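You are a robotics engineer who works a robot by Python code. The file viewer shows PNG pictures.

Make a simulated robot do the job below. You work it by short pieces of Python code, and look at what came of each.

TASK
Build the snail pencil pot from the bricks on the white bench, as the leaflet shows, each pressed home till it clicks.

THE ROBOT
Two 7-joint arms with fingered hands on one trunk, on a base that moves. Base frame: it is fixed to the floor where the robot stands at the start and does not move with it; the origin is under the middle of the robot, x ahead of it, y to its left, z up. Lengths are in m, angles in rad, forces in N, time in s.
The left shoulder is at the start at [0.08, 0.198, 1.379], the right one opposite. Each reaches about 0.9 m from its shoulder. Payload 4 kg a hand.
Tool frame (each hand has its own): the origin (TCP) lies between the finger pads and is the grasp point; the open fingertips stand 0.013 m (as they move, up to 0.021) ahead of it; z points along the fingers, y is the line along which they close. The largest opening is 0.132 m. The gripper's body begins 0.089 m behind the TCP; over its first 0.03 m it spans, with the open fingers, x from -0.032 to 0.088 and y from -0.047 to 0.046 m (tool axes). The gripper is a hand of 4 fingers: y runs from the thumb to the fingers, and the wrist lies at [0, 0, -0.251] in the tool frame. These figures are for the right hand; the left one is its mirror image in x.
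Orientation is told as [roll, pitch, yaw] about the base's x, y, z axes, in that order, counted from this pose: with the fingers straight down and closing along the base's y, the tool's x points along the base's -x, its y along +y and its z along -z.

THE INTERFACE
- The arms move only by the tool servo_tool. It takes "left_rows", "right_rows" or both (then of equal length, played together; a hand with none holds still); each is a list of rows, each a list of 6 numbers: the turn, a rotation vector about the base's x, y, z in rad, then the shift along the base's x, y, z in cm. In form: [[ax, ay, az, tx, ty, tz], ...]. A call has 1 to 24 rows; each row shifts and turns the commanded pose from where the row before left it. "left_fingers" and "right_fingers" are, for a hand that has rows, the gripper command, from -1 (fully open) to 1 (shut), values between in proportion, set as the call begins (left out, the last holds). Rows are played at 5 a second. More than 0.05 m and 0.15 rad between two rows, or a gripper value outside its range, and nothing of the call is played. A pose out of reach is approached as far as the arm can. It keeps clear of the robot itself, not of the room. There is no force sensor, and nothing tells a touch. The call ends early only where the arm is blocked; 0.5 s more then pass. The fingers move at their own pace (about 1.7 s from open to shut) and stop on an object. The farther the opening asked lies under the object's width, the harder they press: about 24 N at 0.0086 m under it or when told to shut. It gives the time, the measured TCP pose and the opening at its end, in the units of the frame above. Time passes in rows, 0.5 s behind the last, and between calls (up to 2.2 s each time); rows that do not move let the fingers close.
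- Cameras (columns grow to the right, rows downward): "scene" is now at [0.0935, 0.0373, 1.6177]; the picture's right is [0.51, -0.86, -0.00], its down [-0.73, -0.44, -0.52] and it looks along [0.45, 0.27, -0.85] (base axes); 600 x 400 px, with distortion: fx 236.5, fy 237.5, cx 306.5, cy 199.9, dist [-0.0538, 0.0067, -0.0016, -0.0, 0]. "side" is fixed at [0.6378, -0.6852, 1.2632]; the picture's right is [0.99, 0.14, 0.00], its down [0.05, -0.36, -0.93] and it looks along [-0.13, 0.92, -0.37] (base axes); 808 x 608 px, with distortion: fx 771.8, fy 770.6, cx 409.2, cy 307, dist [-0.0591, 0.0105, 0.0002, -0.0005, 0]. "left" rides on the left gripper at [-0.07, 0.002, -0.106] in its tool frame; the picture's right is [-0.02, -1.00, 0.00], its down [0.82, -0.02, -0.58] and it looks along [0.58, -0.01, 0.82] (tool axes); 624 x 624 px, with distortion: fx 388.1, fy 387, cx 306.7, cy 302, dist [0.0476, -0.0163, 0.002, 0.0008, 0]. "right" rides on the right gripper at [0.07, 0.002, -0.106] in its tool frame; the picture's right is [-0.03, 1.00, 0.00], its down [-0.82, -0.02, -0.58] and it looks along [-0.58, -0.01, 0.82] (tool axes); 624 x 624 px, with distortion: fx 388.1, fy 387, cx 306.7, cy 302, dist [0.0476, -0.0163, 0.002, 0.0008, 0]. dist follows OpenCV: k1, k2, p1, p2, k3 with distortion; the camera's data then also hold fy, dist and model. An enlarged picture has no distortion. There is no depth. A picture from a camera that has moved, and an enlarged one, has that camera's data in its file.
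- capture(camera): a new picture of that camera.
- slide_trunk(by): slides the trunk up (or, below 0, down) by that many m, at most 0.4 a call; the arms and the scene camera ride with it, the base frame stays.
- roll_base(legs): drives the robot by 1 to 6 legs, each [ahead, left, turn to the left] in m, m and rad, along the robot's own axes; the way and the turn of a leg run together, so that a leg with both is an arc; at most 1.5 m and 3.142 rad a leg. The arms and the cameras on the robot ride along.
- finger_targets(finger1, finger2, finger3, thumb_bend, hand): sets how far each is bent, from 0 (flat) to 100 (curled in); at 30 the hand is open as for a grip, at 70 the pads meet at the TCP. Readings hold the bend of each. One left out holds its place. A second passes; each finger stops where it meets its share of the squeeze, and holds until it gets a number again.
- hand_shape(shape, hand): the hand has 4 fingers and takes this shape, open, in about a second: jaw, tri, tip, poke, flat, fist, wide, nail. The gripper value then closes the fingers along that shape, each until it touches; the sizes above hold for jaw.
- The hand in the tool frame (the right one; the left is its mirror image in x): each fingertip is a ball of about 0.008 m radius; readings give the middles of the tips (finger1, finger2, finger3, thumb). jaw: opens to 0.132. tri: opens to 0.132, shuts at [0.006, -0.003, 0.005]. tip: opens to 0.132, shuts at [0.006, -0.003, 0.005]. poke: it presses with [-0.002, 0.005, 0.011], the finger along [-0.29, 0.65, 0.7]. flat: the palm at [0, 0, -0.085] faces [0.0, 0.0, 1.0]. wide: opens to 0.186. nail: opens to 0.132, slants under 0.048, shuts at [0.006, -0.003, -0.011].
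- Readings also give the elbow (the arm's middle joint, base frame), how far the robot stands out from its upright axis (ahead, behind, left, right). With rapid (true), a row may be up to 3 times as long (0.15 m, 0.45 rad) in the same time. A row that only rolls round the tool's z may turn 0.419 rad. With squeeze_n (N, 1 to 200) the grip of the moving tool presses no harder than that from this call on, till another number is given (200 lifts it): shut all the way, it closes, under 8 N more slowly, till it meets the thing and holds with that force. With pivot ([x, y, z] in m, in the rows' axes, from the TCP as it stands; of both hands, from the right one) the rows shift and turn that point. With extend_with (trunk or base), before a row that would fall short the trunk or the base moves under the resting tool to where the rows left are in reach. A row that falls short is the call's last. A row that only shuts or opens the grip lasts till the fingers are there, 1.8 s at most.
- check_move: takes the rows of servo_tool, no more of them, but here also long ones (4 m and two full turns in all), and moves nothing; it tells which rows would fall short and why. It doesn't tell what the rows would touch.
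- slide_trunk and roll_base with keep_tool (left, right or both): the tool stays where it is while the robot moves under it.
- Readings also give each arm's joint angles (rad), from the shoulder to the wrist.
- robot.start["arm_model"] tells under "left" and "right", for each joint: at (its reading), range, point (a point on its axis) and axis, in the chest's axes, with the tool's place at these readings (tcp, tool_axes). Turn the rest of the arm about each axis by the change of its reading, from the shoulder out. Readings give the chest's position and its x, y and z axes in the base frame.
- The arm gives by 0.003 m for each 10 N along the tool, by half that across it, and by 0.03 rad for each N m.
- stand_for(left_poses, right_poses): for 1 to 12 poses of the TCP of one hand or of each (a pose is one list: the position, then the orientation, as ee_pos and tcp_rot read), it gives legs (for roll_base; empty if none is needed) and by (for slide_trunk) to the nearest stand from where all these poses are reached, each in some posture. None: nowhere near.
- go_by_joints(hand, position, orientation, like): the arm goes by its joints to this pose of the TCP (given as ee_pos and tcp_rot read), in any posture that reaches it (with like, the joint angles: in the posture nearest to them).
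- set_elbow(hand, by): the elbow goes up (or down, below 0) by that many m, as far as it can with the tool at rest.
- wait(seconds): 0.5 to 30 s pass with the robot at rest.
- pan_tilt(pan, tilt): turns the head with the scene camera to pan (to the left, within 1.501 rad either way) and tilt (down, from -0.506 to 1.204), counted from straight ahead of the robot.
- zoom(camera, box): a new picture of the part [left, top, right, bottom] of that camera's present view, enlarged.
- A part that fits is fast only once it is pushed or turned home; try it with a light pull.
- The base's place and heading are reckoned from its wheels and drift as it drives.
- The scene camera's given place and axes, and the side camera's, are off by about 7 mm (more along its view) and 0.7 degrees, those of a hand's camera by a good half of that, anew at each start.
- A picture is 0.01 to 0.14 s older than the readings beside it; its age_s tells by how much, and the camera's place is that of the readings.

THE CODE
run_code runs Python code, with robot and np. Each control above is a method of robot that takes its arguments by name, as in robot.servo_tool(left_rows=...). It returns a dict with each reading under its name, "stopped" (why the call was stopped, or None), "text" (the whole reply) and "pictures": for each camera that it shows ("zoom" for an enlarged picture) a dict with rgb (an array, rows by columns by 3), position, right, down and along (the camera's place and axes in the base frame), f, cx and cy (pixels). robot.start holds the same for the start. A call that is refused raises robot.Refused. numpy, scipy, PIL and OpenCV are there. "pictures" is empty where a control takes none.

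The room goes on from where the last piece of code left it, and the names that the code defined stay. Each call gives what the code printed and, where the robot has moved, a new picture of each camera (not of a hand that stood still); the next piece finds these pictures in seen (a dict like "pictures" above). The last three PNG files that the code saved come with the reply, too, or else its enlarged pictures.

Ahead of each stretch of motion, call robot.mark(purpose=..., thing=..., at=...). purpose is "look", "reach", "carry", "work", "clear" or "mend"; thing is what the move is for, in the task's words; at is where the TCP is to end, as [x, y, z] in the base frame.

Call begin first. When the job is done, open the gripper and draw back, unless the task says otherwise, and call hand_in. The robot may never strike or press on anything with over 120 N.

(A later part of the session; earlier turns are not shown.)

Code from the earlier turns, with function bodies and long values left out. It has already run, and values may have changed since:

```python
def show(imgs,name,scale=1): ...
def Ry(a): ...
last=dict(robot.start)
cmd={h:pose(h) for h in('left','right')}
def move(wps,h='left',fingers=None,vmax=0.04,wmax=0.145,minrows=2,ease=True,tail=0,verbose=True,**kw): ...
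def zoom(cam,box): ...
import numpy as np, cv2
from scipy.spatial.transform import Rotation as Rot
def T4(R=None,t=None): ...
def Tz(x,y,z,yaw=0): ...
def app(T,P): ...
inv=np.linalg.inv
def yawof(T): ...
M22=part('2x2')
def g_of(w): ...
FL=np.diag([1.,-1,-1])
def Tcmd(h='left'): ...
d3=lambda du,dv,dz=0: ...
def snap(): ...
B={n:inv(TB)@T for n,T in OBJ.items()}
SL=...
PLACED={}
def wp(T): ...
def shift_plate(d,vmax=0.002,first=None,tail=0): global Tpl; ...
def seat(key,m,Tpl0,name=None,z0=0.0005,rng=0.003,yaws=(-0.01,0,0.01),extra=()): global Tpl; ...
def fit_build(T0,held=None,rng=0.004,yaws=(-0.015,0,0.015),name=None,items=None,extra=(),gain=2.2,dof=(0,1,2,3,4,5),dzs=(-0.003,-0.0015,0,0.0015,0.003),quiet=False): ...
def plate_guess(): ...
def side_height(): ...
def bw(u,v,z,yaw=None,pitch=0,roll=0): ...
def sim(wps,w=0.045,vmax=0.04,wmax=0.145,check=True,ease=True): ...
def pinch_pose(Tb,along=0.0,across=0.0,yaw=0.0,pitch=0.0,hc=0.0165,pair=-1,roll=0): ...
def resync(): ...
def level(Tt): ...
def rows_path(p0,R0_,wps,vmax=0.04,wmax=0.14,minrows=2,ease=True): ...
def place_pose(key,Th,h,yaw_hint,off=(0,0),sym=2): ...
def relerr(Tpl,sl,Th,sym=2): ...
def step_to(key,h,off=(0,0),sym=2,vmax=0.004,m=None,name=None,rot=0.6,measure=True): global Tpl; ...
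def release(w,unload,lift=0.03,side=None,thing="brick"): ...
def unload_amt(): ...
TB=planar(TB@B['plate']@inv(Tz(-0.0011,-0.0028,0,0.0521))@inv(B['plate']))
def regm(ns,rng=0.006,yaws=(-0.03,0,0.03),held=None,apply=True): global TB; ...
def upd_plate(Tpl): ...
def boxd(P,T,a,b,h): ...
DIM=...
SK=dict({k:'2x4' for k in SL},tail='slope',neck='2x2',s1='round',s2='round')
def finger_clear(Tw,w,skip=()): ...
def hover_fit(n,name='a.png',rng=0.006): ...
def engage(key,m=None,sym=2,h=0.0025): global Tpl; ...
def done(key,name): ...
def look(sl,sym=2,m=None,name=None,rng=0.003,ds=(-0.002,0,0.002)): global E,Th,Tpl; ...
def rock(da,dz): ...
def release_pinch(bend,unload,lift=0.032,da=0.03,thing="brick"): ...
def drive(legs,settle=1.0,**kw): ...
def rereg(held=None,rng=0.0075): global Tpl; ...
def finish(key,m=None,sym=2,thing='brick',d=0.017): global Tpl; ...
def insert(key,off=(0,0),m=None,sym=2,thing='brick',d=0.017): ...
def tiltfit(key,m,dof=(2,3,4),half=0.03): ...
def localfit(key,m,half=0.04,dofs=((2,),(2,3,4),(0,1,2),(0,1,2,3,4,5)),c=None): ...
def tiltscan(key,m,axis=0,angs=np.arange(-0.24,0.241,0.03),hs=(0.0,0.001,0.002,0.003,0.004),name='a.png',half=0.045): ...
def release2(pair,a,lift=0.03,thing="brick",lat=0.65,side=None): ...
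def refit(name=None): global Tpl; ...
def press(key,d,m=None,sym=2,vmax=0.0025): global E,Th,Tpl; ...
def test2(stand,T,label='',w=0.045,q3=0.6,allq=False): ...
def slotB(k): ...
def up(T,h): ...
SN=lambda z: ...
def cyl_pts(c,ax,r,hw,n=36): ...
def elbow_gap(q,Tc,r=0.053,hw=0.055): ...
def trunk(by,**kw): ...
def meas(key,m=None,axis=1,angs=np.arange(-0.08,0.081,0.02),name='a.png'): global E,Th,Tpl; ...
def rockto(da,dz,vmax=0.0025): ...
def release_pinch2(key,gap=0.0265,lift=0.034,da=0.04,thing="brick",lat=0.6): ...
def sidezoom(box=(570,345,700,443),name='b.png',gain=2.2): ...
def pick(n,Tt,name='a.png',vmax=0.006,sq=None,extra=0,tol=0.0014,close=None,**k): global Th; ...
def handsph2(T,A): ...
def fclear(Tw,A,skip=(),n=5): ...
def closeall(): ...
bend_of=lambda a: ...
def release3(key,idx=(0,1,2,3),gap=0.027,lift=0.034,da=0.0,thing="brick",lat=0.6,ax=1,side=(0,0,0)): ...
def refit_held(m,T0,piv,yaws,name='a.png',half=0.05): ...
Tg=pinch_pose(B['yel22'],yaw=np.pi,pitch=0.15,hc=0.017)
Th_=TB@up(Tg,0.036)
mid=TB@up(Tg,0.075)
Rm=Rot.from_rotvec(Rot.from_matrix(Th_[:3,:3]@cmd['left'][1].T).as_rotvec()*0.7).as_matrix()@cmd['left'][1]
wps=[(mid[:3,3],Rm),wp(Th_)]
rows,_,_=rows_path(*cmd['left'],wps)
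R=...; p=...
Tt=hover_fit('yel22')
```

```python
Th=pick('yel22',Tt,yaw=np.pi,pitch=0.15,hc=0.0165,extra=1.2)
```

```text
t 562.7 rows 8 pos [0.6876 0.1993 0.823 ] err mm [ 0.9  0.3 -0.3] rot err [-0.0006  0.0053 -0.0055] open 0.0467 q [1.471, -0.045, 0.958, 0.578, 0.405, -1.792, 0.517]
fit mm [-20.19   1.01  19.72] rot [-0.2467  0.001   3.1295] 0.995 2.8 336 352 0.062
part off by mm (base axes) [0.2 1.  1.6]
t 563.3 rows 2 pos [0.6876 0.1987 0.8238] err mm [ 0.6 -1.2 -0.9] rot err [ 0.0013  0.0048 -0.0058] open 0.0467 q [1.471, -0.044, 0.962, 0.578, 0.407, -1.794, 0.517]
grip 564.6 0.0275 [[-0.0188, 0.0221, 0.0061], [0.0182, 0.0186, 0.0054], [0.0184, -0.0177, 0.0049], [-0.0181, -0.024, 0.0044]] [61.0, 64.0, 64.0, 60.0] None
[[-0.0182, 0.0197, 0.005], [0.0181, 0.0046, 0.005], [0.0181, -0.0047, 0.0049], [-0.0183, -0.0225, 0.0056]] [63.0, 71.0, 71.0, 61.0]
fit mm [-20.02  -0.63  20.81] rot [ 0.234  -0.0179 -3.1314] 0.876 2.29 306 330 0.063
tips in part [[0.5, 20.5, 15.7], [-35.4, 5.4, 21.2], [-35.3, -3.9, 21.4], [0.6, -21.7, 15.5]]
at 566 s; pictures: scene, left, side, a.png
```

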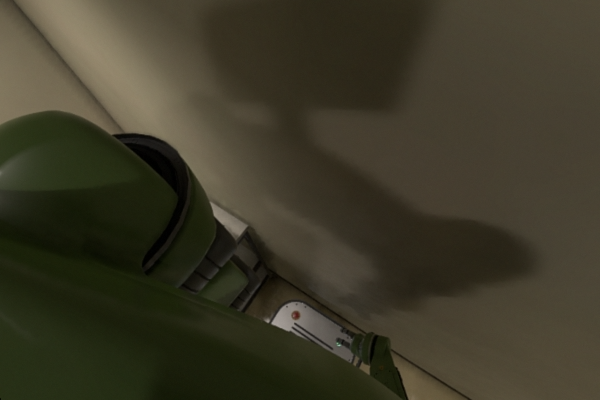

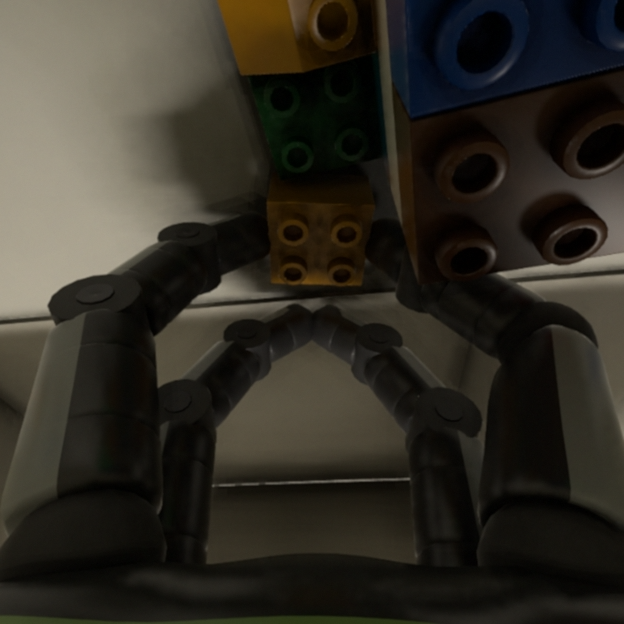

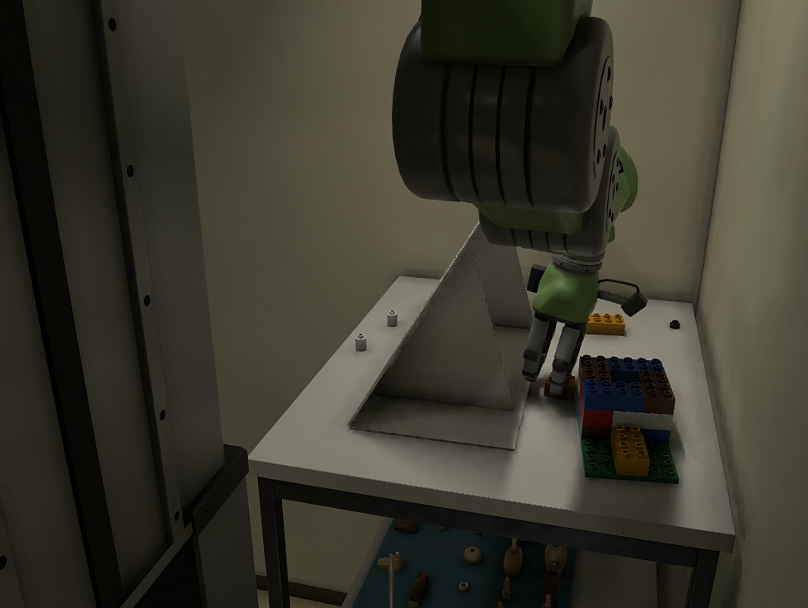

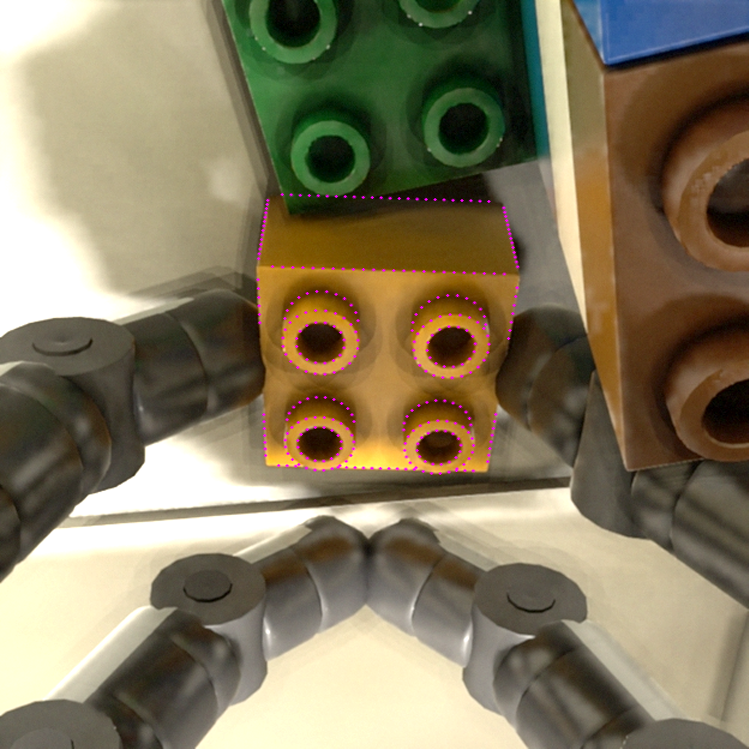

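```python
Tp=place_pose('neck',Th,0.014,1.7,off=(0.004,0),sym=4)
print(np.round((inv(TB)@Tp)[:3,3],4),yawof(inv(TB)@Tp))
T0=Tcmd();p0=T0[:3,3]
Rm=lambda f:Rot.from_rotvec(Rot.from_matrix(Tp[:3,:3]@T0[:3,:3].T).as_rotvec()*f).as_matrix()@T0[:3,:3]
a=p0+d3(-0.002,0,0.03);b=p0+d3(0.0,-0.005,0.088);c=Tp[:3,3]+d3(-0.004,-0.004,0.052);
wps=[(a,None),(b,Rm(0.1)),(c,Rm(1)),wp(Tp)]
ok=sim(wps,w=0.03,vmax=0.03)
rows,_,_=rows_path(*cmd['left'],wps,vmax=0.03)
p,R=cmd['left']
for r in rows:
    R=Rot.from_rotvec(r[:3]).as_matrix()@R;p=p+np.array(r[3:])/100
    Tb=inv(TB)@T4(R,p)@Th;P=app(Tb,np.array([[x,y,0] for x in(-0.016,0,0.016) for y in(-0.016,0,0.016)]))
    print(np.round(Tb[:3,3],3),'part gap',round(1000*min(boxd(P,B['plate']@SL[k],*DIM[SK[k]]).min() for k in PLACED),1),end=' ')
    fclear(T4(R,p),[0.021,0.005,0.005,0.021],n=2)
```

```text
[0.4014 0.0965 0.8621] 1.694203449347763
rows 17 min clearance mm [wall,left wall,leaflet] arm [ 46. 329.  47.] @ [16  1  0] hand [ 43. 315.  29.] @ [16  1  0] ik 0.0 q end [ 1.16 -0.77  1.19  1.26  0.52 -1.89 -0.45]
[0.315 0.242 0.808] part gap 9.3 hand clearance mm {'k': 14.2, 'plate': 14.9}
[0.313 0.242 0.826] part gap 10.4 hand clearance mm {'h': 16.9, 'k': 16.9}
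[0.314 0.239 0.855] part gap 10.5 hand clearance mm {'k': 18.1, 'h': 26.5}
[0.314 0.236 0.885] part gap 20.6 hand clearance mm {'k': 34.4, 'leaflet': 42.3}
[0.324 0.219 0.889] part gap 21.8 hand clearance mm {'k': 33.3, 'i': 45.5}
[0.334 0.2   0.889] part gap 22.0 hand clearance mm {'k': 29.1, 'i': 36.1}
[0.344 0.18  0.89 ] part gap 22.1 hand clearance mm {'k': 29.2, 'i': 31.8}
[0.354 0.162 0.89 ] part gap 22.2 hand clearance mm {'k': 29.4, 'l': 30.1}
[0.364 0.143 0.89 ] part gap 22.5 hand clearance mm {'l': 29.5, 'k': 30.3}
[0.373 0.124 0.89 ] part gap 22.7 hand clearance mm {'l': 29.7, 'j': 34.2}
[0.383 0.106 0.89 ] part gap 23.3 hand clearance mm {'l': 34.0, 'j': 35.5}
[0.392 0.089 0.89 ] part gap 33.7 hand clearance mm {'l': 36.0, 'j': 41.7}
[0.399 0.076 0.882] part gap 41.8 hand clearance mm {'l': 32.5, 'j': 34.8}
[0.401 0.078 0.862] part gap 33.0 hand clearance mm {'l': 15.4, 'j': 18.3}
[0.402 0.079 0.849] part gap 19.8 hand clearance mm {'l': 8.8, 'j': 11.5}
[0.402 0.08  0.842] part gap 12.5 hand clearance mm {'l': 8.1, 'j': 9.5}
[0.403 0.08  0.839] part gap 9.6 hand clearance mm {'l': 7.9, 'j': 9.2}
at 566 s; pictures: scene, side
```

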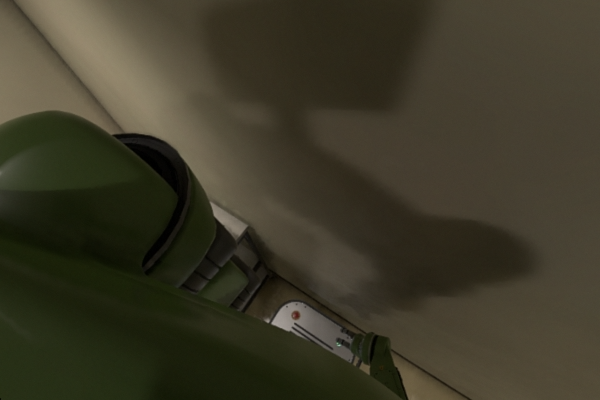

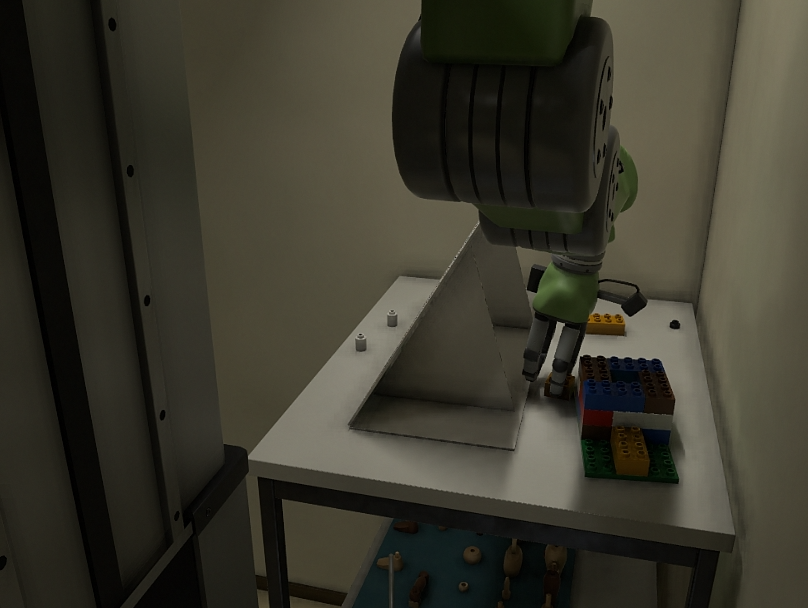

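```python
b=p0+d3(0.0,-0.005,0.085);c=Tp[:3,3]+d3(-0.004,0.0,0.047)
wps=[(a,None),(b,Rm(0.1)),(c,Rm(1)),wp(Tp)]
robot.mark(purpose="carry",thing="yellow 2x2 brick",at=[float(x) for x in place_pose('neck',Th,0,1.7,sym=4)[:3,3]])
r=move(wps,vmax=0.03,tail=1)
if not r['stopped']:
    Tpl=plate_guess();look(SL['neck'],4,M22,name='a.png',rng=0.004)
```

```text
t 569.6 rows 18 pos [0.7698 0.0379 0.8617] err mm [-0.1 -1.3 -0.4] rot err [-0.0012 -0.0024  0.0015] open 0.0182 q [1.166, -0.785, 1.206, 1.262, 0.525, -1.89, -0.452]
build fit: moved mm [ 0.21  0.34 -1.13] rot [ 0.0017 -0.006   0.0024] 1.91 4 2997 3124 0.103   <<< POOR
fit mm [-19.76  -0.26  20.  ] rot [ 0.2216 -0.009  -3.1289] 0.762 1.58 303 328 0.076
held vs slot (plate axes): mm [ 5.25 -0.12 15.03] rot [-0.0052  0.0125 -0.004 ]
plate in bench [0.3927 0.163  0.7972] tips in part [[0.5, 20.0, 15.0], [-35.6, 4.1, 20.2], [-35.3, -4.5, 20.3], [0.8, -20.0, 16.3]]
at 570 s; pictures: scene, left, side, a.png
```

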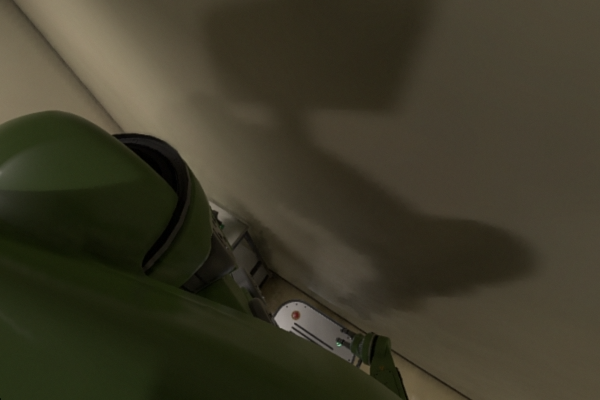

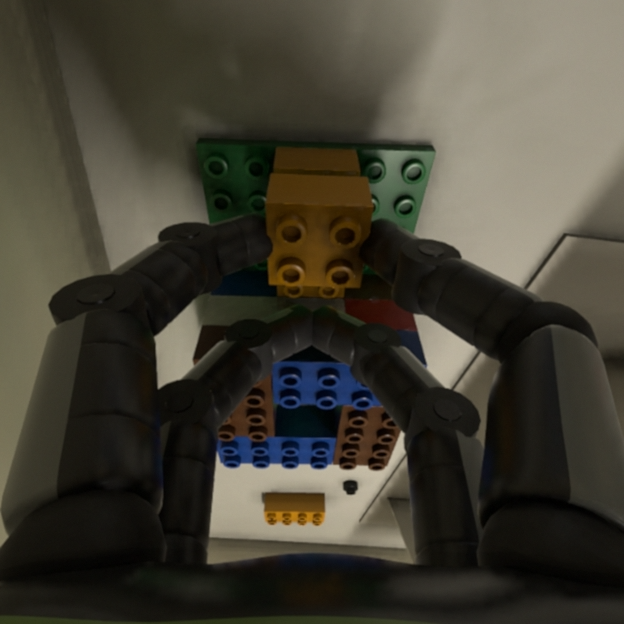

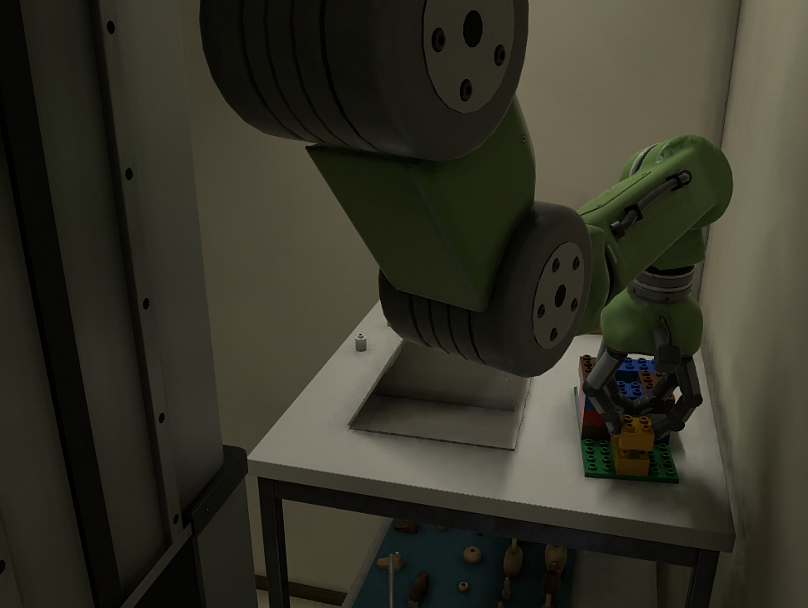

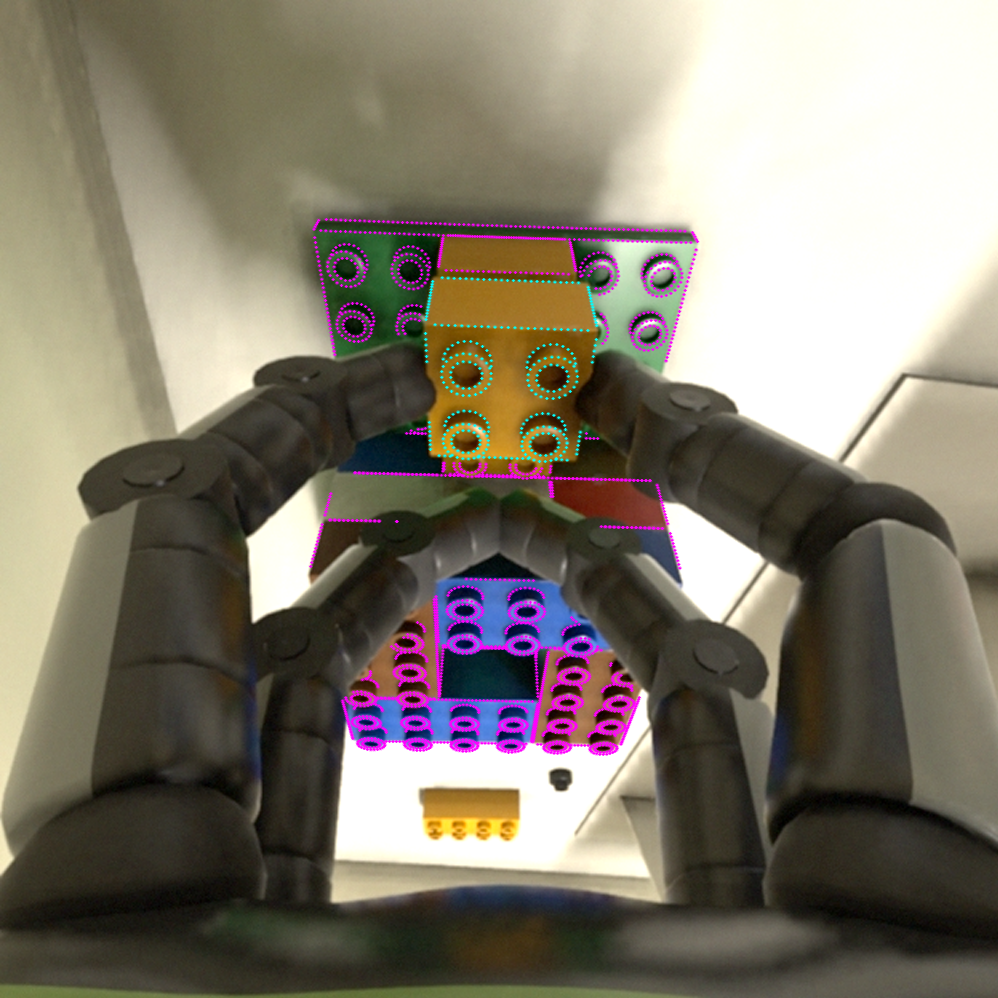

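```python
LAT=(0,0)
h=insert('neck',m=M22,sym=4,thing="yellow 2x2 brick",d=0.012)
print(h)
sidezoom((590,400,690,490))
```

```text
plate at [0.3927 0.163 ] -1.4455 z 0.7972
t 570.8 rows 5 pos [0.7702 0.0426 0.8534] err mm [ 0.3 -2.  -0.1] rot err [-0.0027 -0.0042  0.0014] open 0.0182 q [1.18, -0.752, 1.182, 1.23, 0.524, -1.868, -0.475]
build fit: moved mm [-0.91 -0.55  0.75] rot [-0.0013  0.0003  0.0021] 1.39 4 3004 3132 0.102   <<< POOR
fit mm [-19.82  -0.5   19.84] rot [ 0.2221  0.0081 -3.1314] 0.837 1.69 300 328 0.083
held vs slot (plate axes): mm [0.99 0.09 5.92] rot [-0.0115  0.0046 -0.0003]
plate in bench [0.3926 0.1632 0.7982] tips in part [[0.4, 20.1, 15.0], [-35.7, 4.2, 20.1], [-35.4, -4.4, 20.1], [0.7, -19.9, 15.9]]
t 571.9 rows 5 pos [0.7713 0.0441 0.8511] err mm [ 1.4 -1.5  1.1] rot err [-0.0027 -0.0042  0.0014] open 0.0182 q [1.18, -0.744, 1.176, 1.223, 0.52, -1.862, -0.476]
build fit: moved mm [ 0.12 -0.81 -0.35] rot [ 0.0004 -0.0004  0.0004] 1.75 4 2971 3131 0.104   <<< POOR
fit mm [-19.81  -0.39  19.65] rot [ 0.2211  0.0036 -3.13  ] 0.82 1.71 301 328 0.079
held vs slot (plate axes): mm [-0.11  0.91  4.02] rot [-0.0091  0.0055 -0.0024]
plate in bench [0.3929 0.1636 0.798 ] tips in part [[0.4, 20.1, 14.8], [-35.7, 4.1, 19.9], [-35.4, -4.5, 19.9], [0.7, -19.9, 15.8]]
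t 572.6 rows 3 pos [0.7696 0.0443 0.8501] err mm [ 0.7 -1.2  0.1] rot err [-0.0027 -0.0042  0.0014] open 0.0182 q [1.185, -0.747, 1.176, 1.225, 0.522, -1.861, -0.482]
build fit: moved mm [0.1  0.18 0.67] rot [-0.0006  0.0009 -0.001 ] 1.6 4 2937 3119 0.106   <<< POOR
fit mm [-19.92  -0.38  19.67] rot [ 0.234   0.0016 -3.1319] 0.841 1.71 300 328 0.088
held vs slot (plate axes): mm [-0.02 -0.1   3.38] rot [-0.007  -0.0035  0.0013]
plate in bench [0.3922 0.1638 0.7976] tips in part [[0.5, 20.1, 14.8], [-35.6, 4.2, 20.2], [-35.4, -4.4, 20.3], [0.7, -19.9, 15.8]]
plate at [0.3922 0.1638] -1.4441 z 0.7976
t 573.9 rows 6 pos [0.7703 0.0439 0.8465] err mm [ 1.4 -1.6  8.5] rot err [-0.0007 -0.0062  0.0011] open 0.0185 q [1.187, -0.73, 1.161, 1.211, 0.513, -1.841, -0.492]
build fit: moved mm [0.4  0.83 0.37] rot [ 0.002  -0.0062 -0.0027] 1.66 4 2852 3060 0.105   <<< POOR
neck fit [0.42 0.03 0.29] [ 0.0033 -0.0033 -0.0007] 0.89 288 305 0.069
corner heights [0.18 0.29 0.29 0.4 ]
held vs slot (plate axes): mm [0.42 0.03 0.29] rot [ 0.0033 -0.0033 -0.0007]
tips in slot [[0.3, 20.9, 14.3], [-35.8, 4.2, 18.9], [-35.5, -4.4, 19.0], [0.6, -19.8, 14.7]]
0.00029040222464070745
at 574 s; pictures: scene, left, side, a.png, b.png
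```

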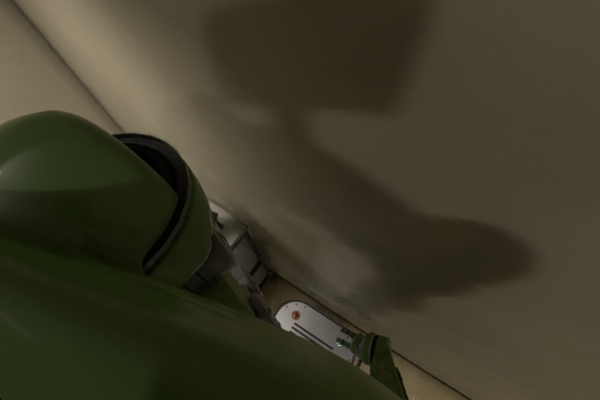

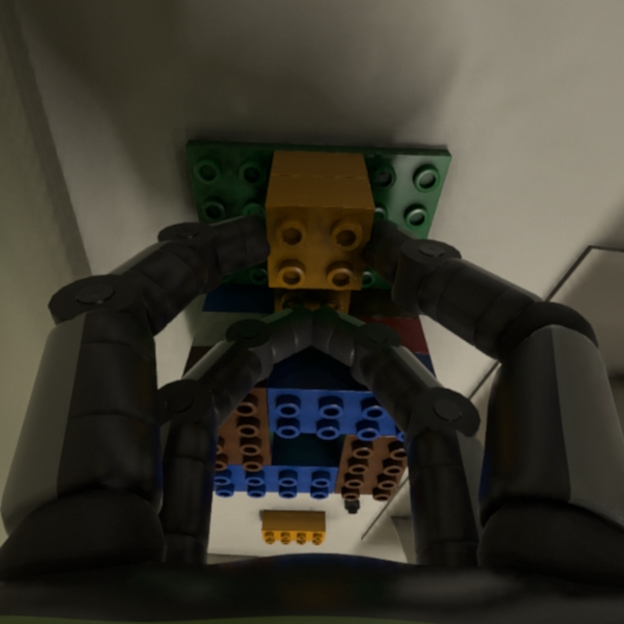

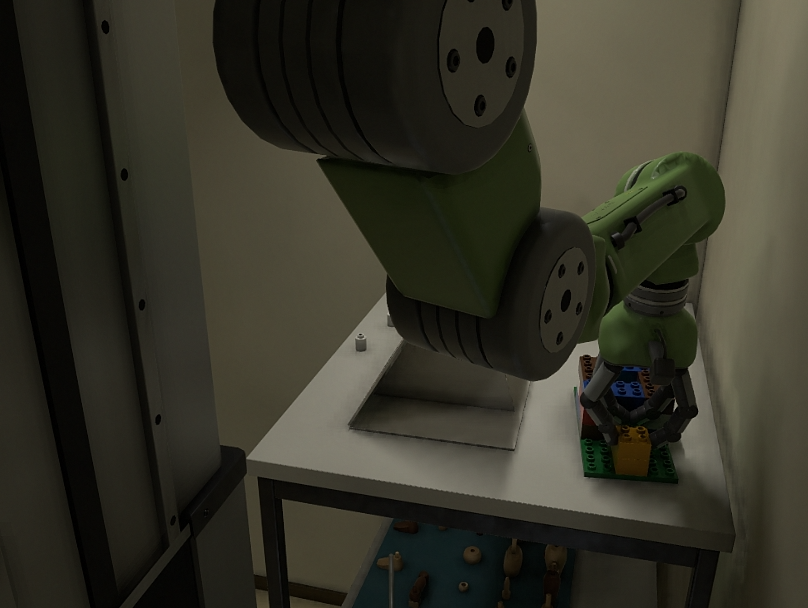

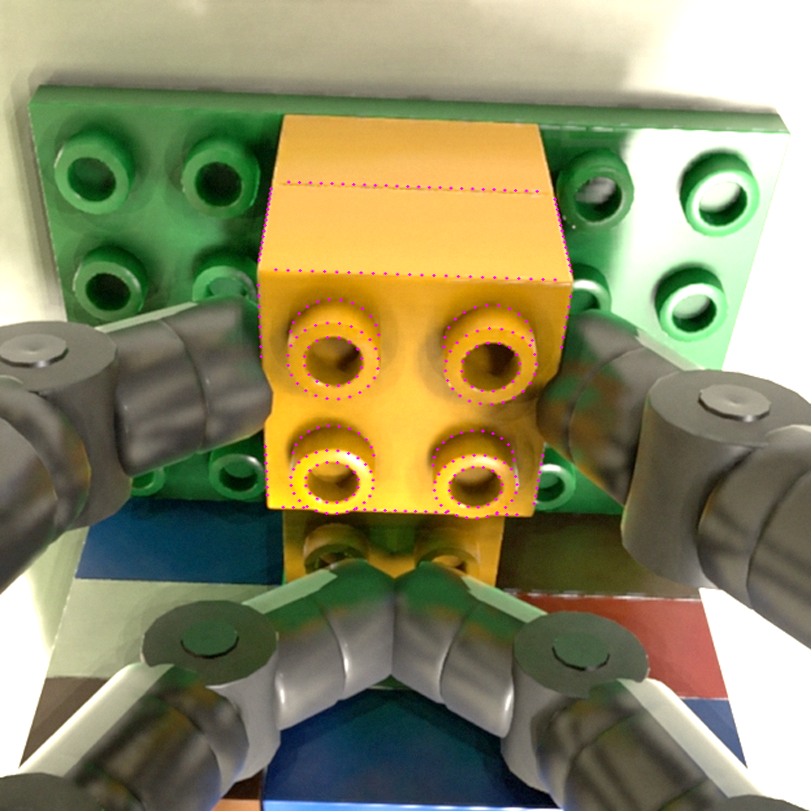

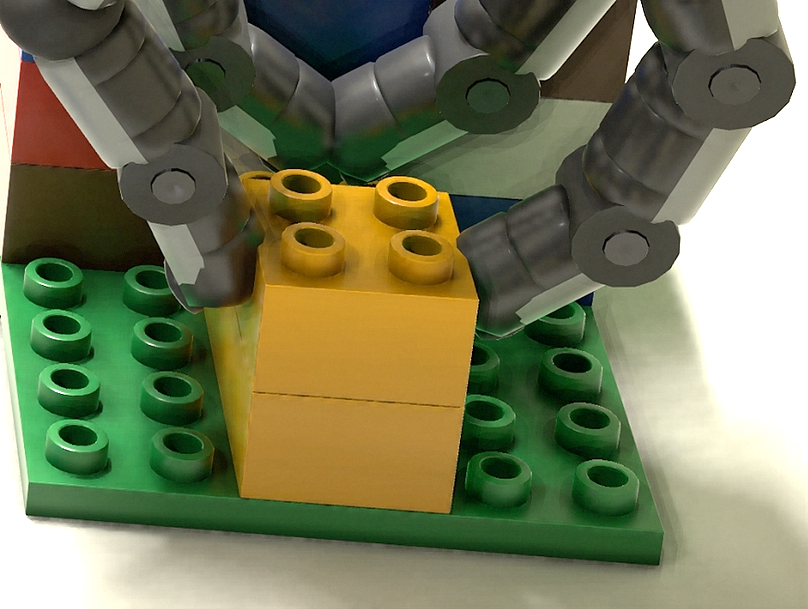

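```python
z,T1=localfit('neck',M22,half=0.04)
sidezoom((605,430,660,480),gain=2.0)
```

```text
local build [0.12 0.1  0.47] [ 0.0017  0.0056 -0.0011] 690 0.096 shift at slot [ 0.38 -0.07  0.03]
neck (2,) [-0.    0.    0.32] [-0. -0.  0.] 290 307 0.074
neck (2, 3, 4) [-0.   -0.    0.12] [ 0.0005 -0.0064  0.    ] 288 305 0.071
neck (0, 1, 2) [-0.05  0.    0.25] [-0. -0.  0.] 289 306 0.075
neck (0, 1, 2, 3, 4, 5) [0.18 0.04 0.25] [ 0.0018 -0.0104  0.0007] 289 305 0.065
at 574 s; pictures: b.png
```

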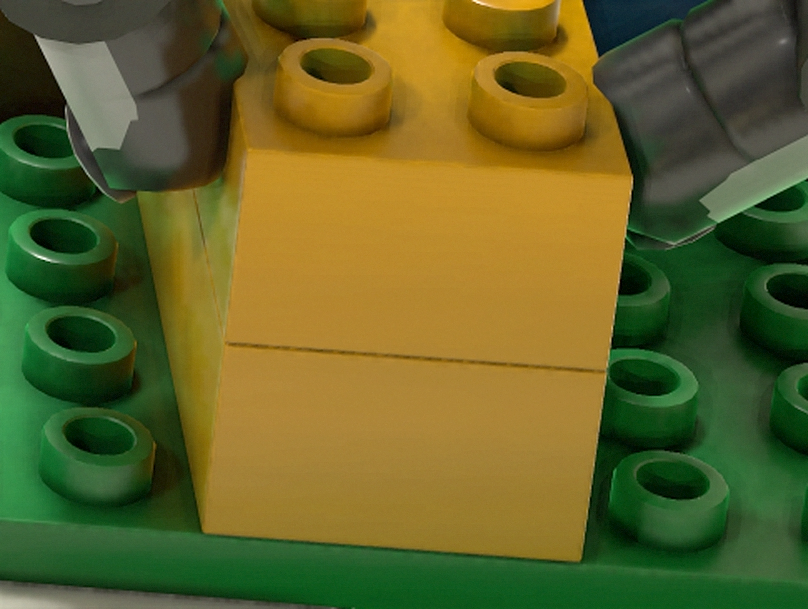

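```python
shift_plate([0.0005,0,-0.0045],vmax=0.0025,tail=1)
snap();Tpl=fit_build(plate_guess(),held=(M22,Th),rng=0.003)
z,T1=localfit('neck',M22,half=0.04)
sidezoom((605,430,660,480),gain=2.0)
```

```text
t 574.6 rows 3 pos [0.769  0.045  0.8448] err mm [ 0.1  0.  11.3] rot err [-0.0037 -0.0102 -0.0005] open 0.0188 q [1.189, -0.723, 1.157, 1.204, 0.513, -1.838, -0.494]
build fit: moved mm [-0.39 -0.28 -0.62] rot [ 0.0054 -0.0089 -0.004 ] 1.61 4 2826 3048 0.104   <<< POOR
local build [0.19 0.13 0.53] [ 0.0023  0.0053 -0.0012] 673 0.084 shift at slot [ 0.43 -0.07  0.11]
neck (2,) [-0.    0.    0.28] [ 0. -0. -0.] 293 309 0.075
neck (2, 3, 4) [-0.    0.    0.12] [-0.0002 -0.0056  0.    ] 292 309 0.076
neck (0, 1, 2) [-0.05  0.01  0.22] [ 0. -0. -0.] 294 310 0.077
neck (0, 1, 2, 3, 4, 5) [0.13 0.04 0.2 ] [ 0.0013 -0.0086  0.001 ] 293 309 0.063
at 575 s; pictures: scene, side, b.png
```

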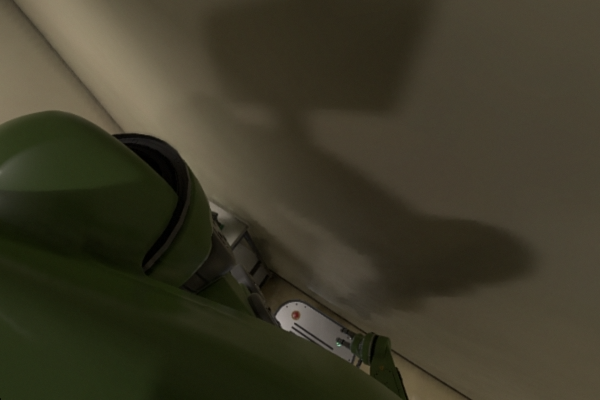

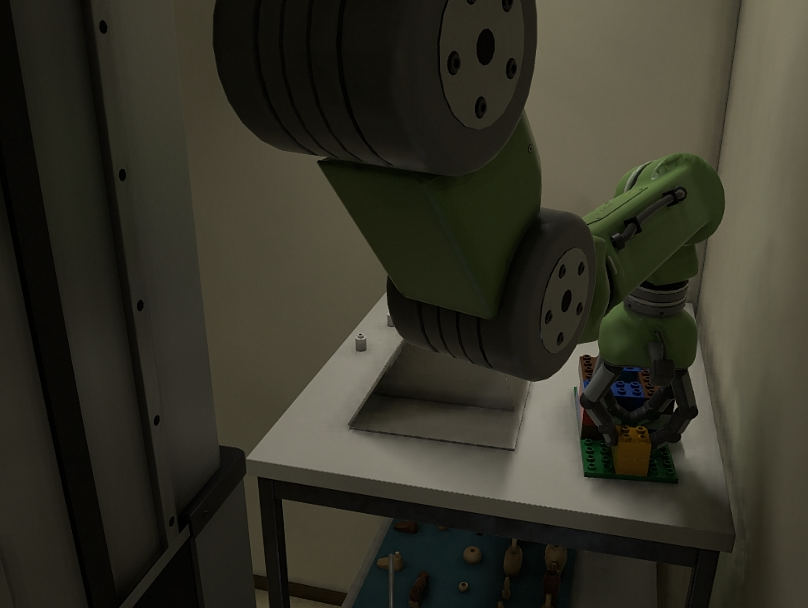

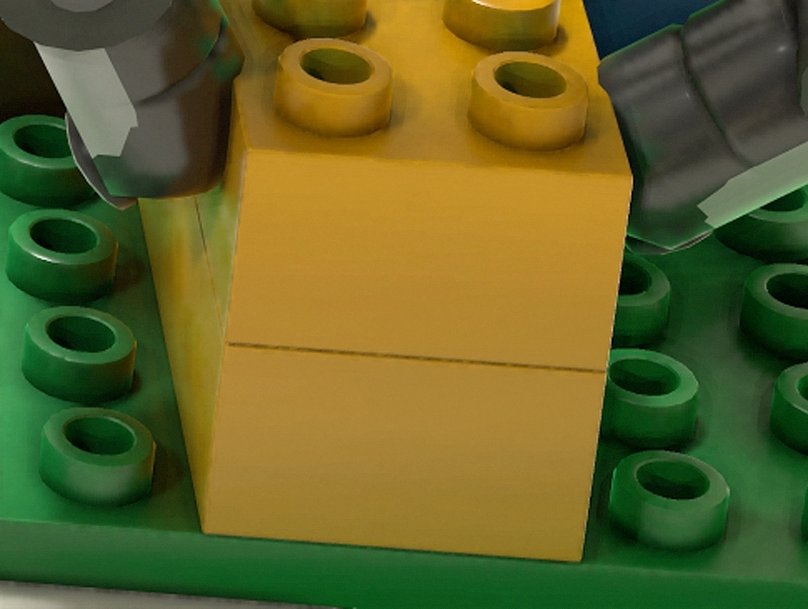

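```python
T=Tcmd();c=np.array([-0.018,0,0.005]);Rr=Ry(0.04);T1=T@T4(Rr,c-Rr@c)
print('wrist moves (bench)',np.round((app(inv(TB)@T1,[0,0,-0.251])-app(inv(TB)@T,[0,0,-0.251]))*1000,1))
A=T[:3,:3]@Tpl[:3,:3];T1[:3,3]+=A[:,0]*0.0012
move([wp(T1)],vmax=0.0025,wmax=0.01,ease=False,tail=1)
snap();Tpl=fit_build(plate_guess(),held=(M22,Th),rng=0.003)
z,T1=localfit('neck',M22,half=0.04)
sidezoom((605,430,660,480),gain=2.0)
```

```text
wrist moves (bench) [  1.3 -10.1  -0.9]
t 576.0 rows 6 pos [0.7696 0.043  0.8461] err mm [ 0.7 -0.5 11.9] rot err [ 0.0003 -0.0082  0.0018] open 0.0189 q [1.169, -0.756, 1.145, 1.25, 0.468, -1.791, -0.494]
build fit: moved mm [0.83 0.23 0.24] rot [ 0.0024 -0.0051 -0.0042] 1.56 4 2752 2930 0.102   <<< POOR
local build [0.19 0.15 0.51] [ 0.003   0.0049 -0.0014] 663 0.09 shift at slot [ 0.41 -0.09  0.12]
neck (2,) [-0.    0.    0.21] [0. 0. 0.] 288 305 0.075
neck (2, 3, 4) [-0.    0.    0.09] [-0.0007 -0.0046  0.    ] 289 305 0.07
neck (0, 1, 2) [0.01 0.02 0.22] [0. 0. 0.] 289 306 0.072
neck (0, 1, 2, 3, 4, 5) [0.18 0.06 0.22] [ 0.0017 -0.0084  0.001 ] 292 306 0.062
at 576 s; pictures: scene, side, b.png
```

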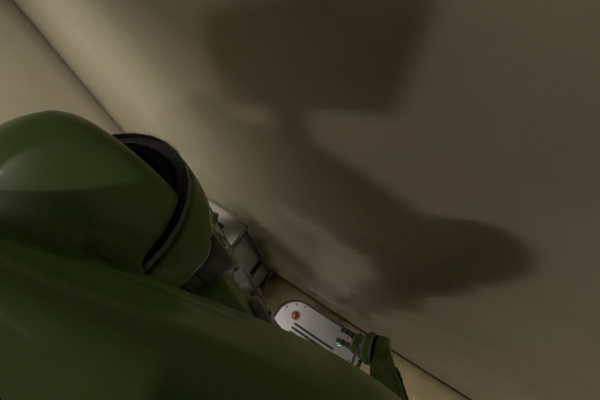

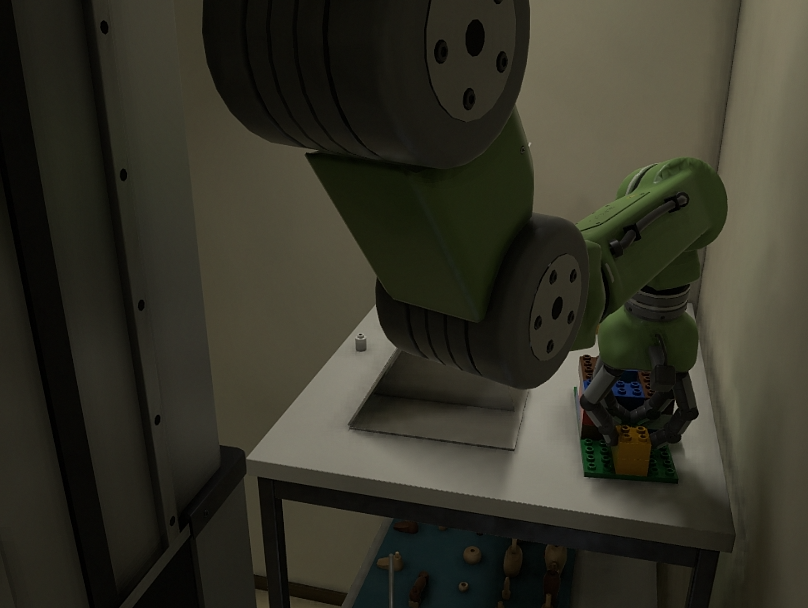

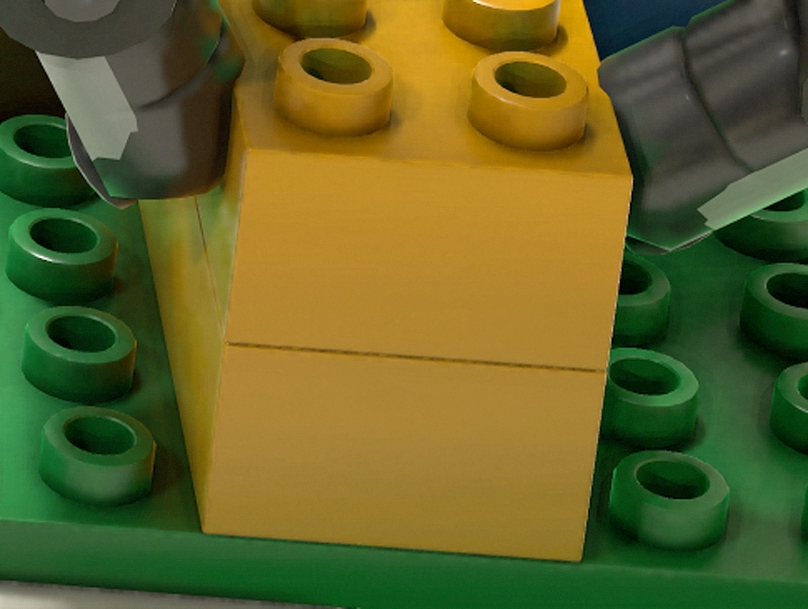

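```python
z1=zoom('side',(575,395,625,445))['rgb'];z2=zoom('side',(640,400,690,450))['rgb'];z3=zoom('side',(610,435,655,480))['rgb']
f=lambda a,g:np.clip(255*(a/255.*g)**0.8,0,255).astype(np.uint8)
show(f(z1,3.0),'a.png');show(f(z2,2.5),'b.png')
z=zoom('left',(250,130,390,270))['rgb'];show(f(z,2.0),'c.png')
```

```text
at 576 s; pictures: a.png, b.png, c.png
```

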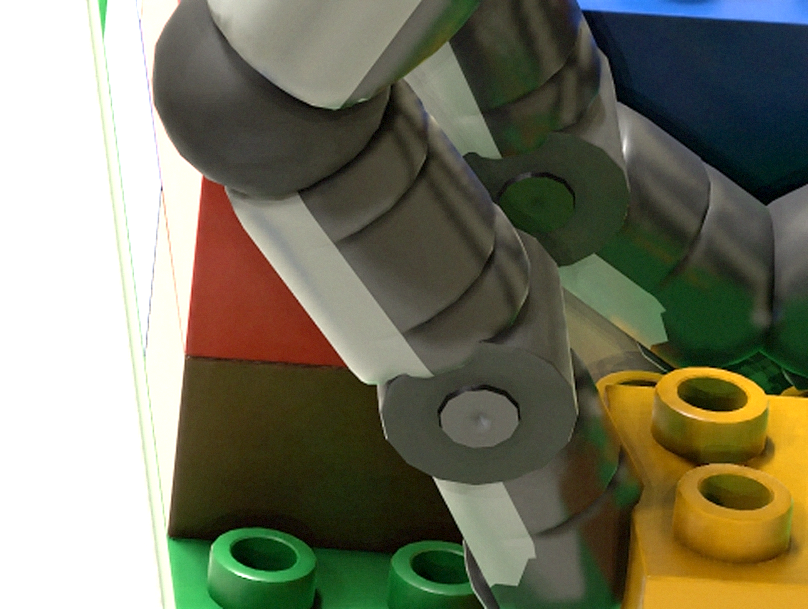

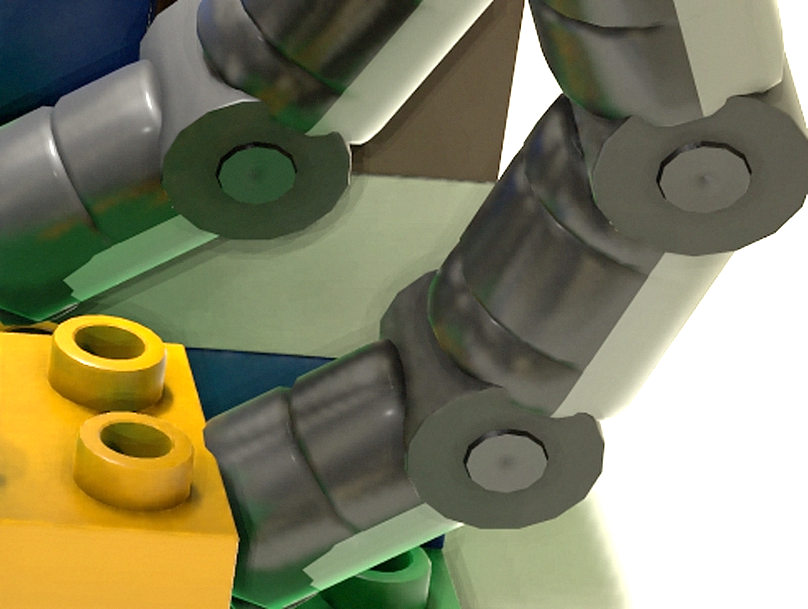

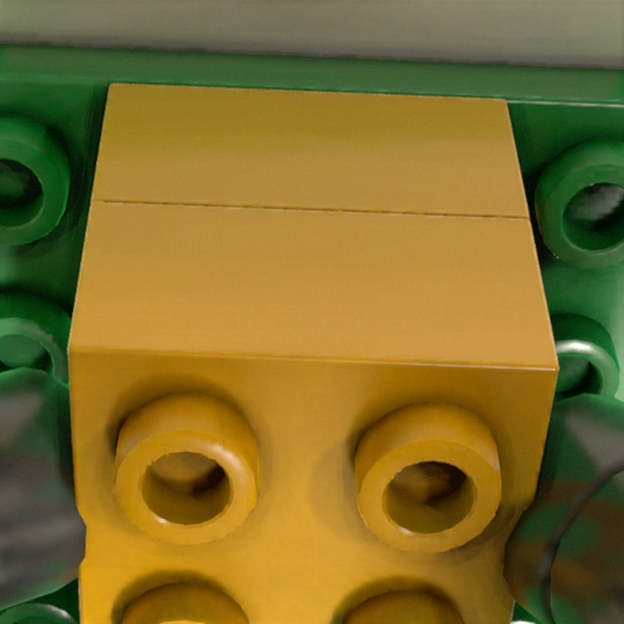

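```python
release3('neck',idx=(0,3),gap=0.0275,lift=0.05,thing="yellow 2x2 brick",side=tuple(d3(0,-0.002,0)))
done('neck','yel22')
refit()
print(seat('neck',M22,Tpl))
sidezoom((580,380,690,490))
```

```text
578.2 {'finger1': 59.296446753036044, 'thumb_bend': 58.67180991636182} [[-0.0189, 0.0262, 0.0049], [0.0183, 0.0039, 0.005], [0.0181, -0.0047, 0.0049], [-0.0179, -0.0279, 0.006]]
t 580.1 rows 8 pos [0.7698 0.0413 0.8946] err mm [ 0.9  0.  -0.4] rot err [-0.0007 -0.0052  0.0003] open 0.0388 q [1.162, -0.846, 1.278, 1.323, 0.541, -1.95, -0.422]
build fit: moved mm [0.64 0.53 0.79] rot [ 0.0039 -0.0072 -0.0092] 2.32 4 3503 3701 0.094   <<< POOR
plate at [0.3929 0.1632] -1.4534 z 0.7991
build fit: moved mm [-0.07 -0.07 -0.06] rot [-0.0015 -0.0007  0.0008] 1.71 4 2916 3053 0.105   <<< POOR
neck height mm -0.16 (res 0.078 ) free fit [0.1  0.21 0.21] [ 0.0125  0.0059 -0.0042] 315 333 0.047
-0.0001631970115607978
at 580 s; pictures: scene, left, side, b.png
```

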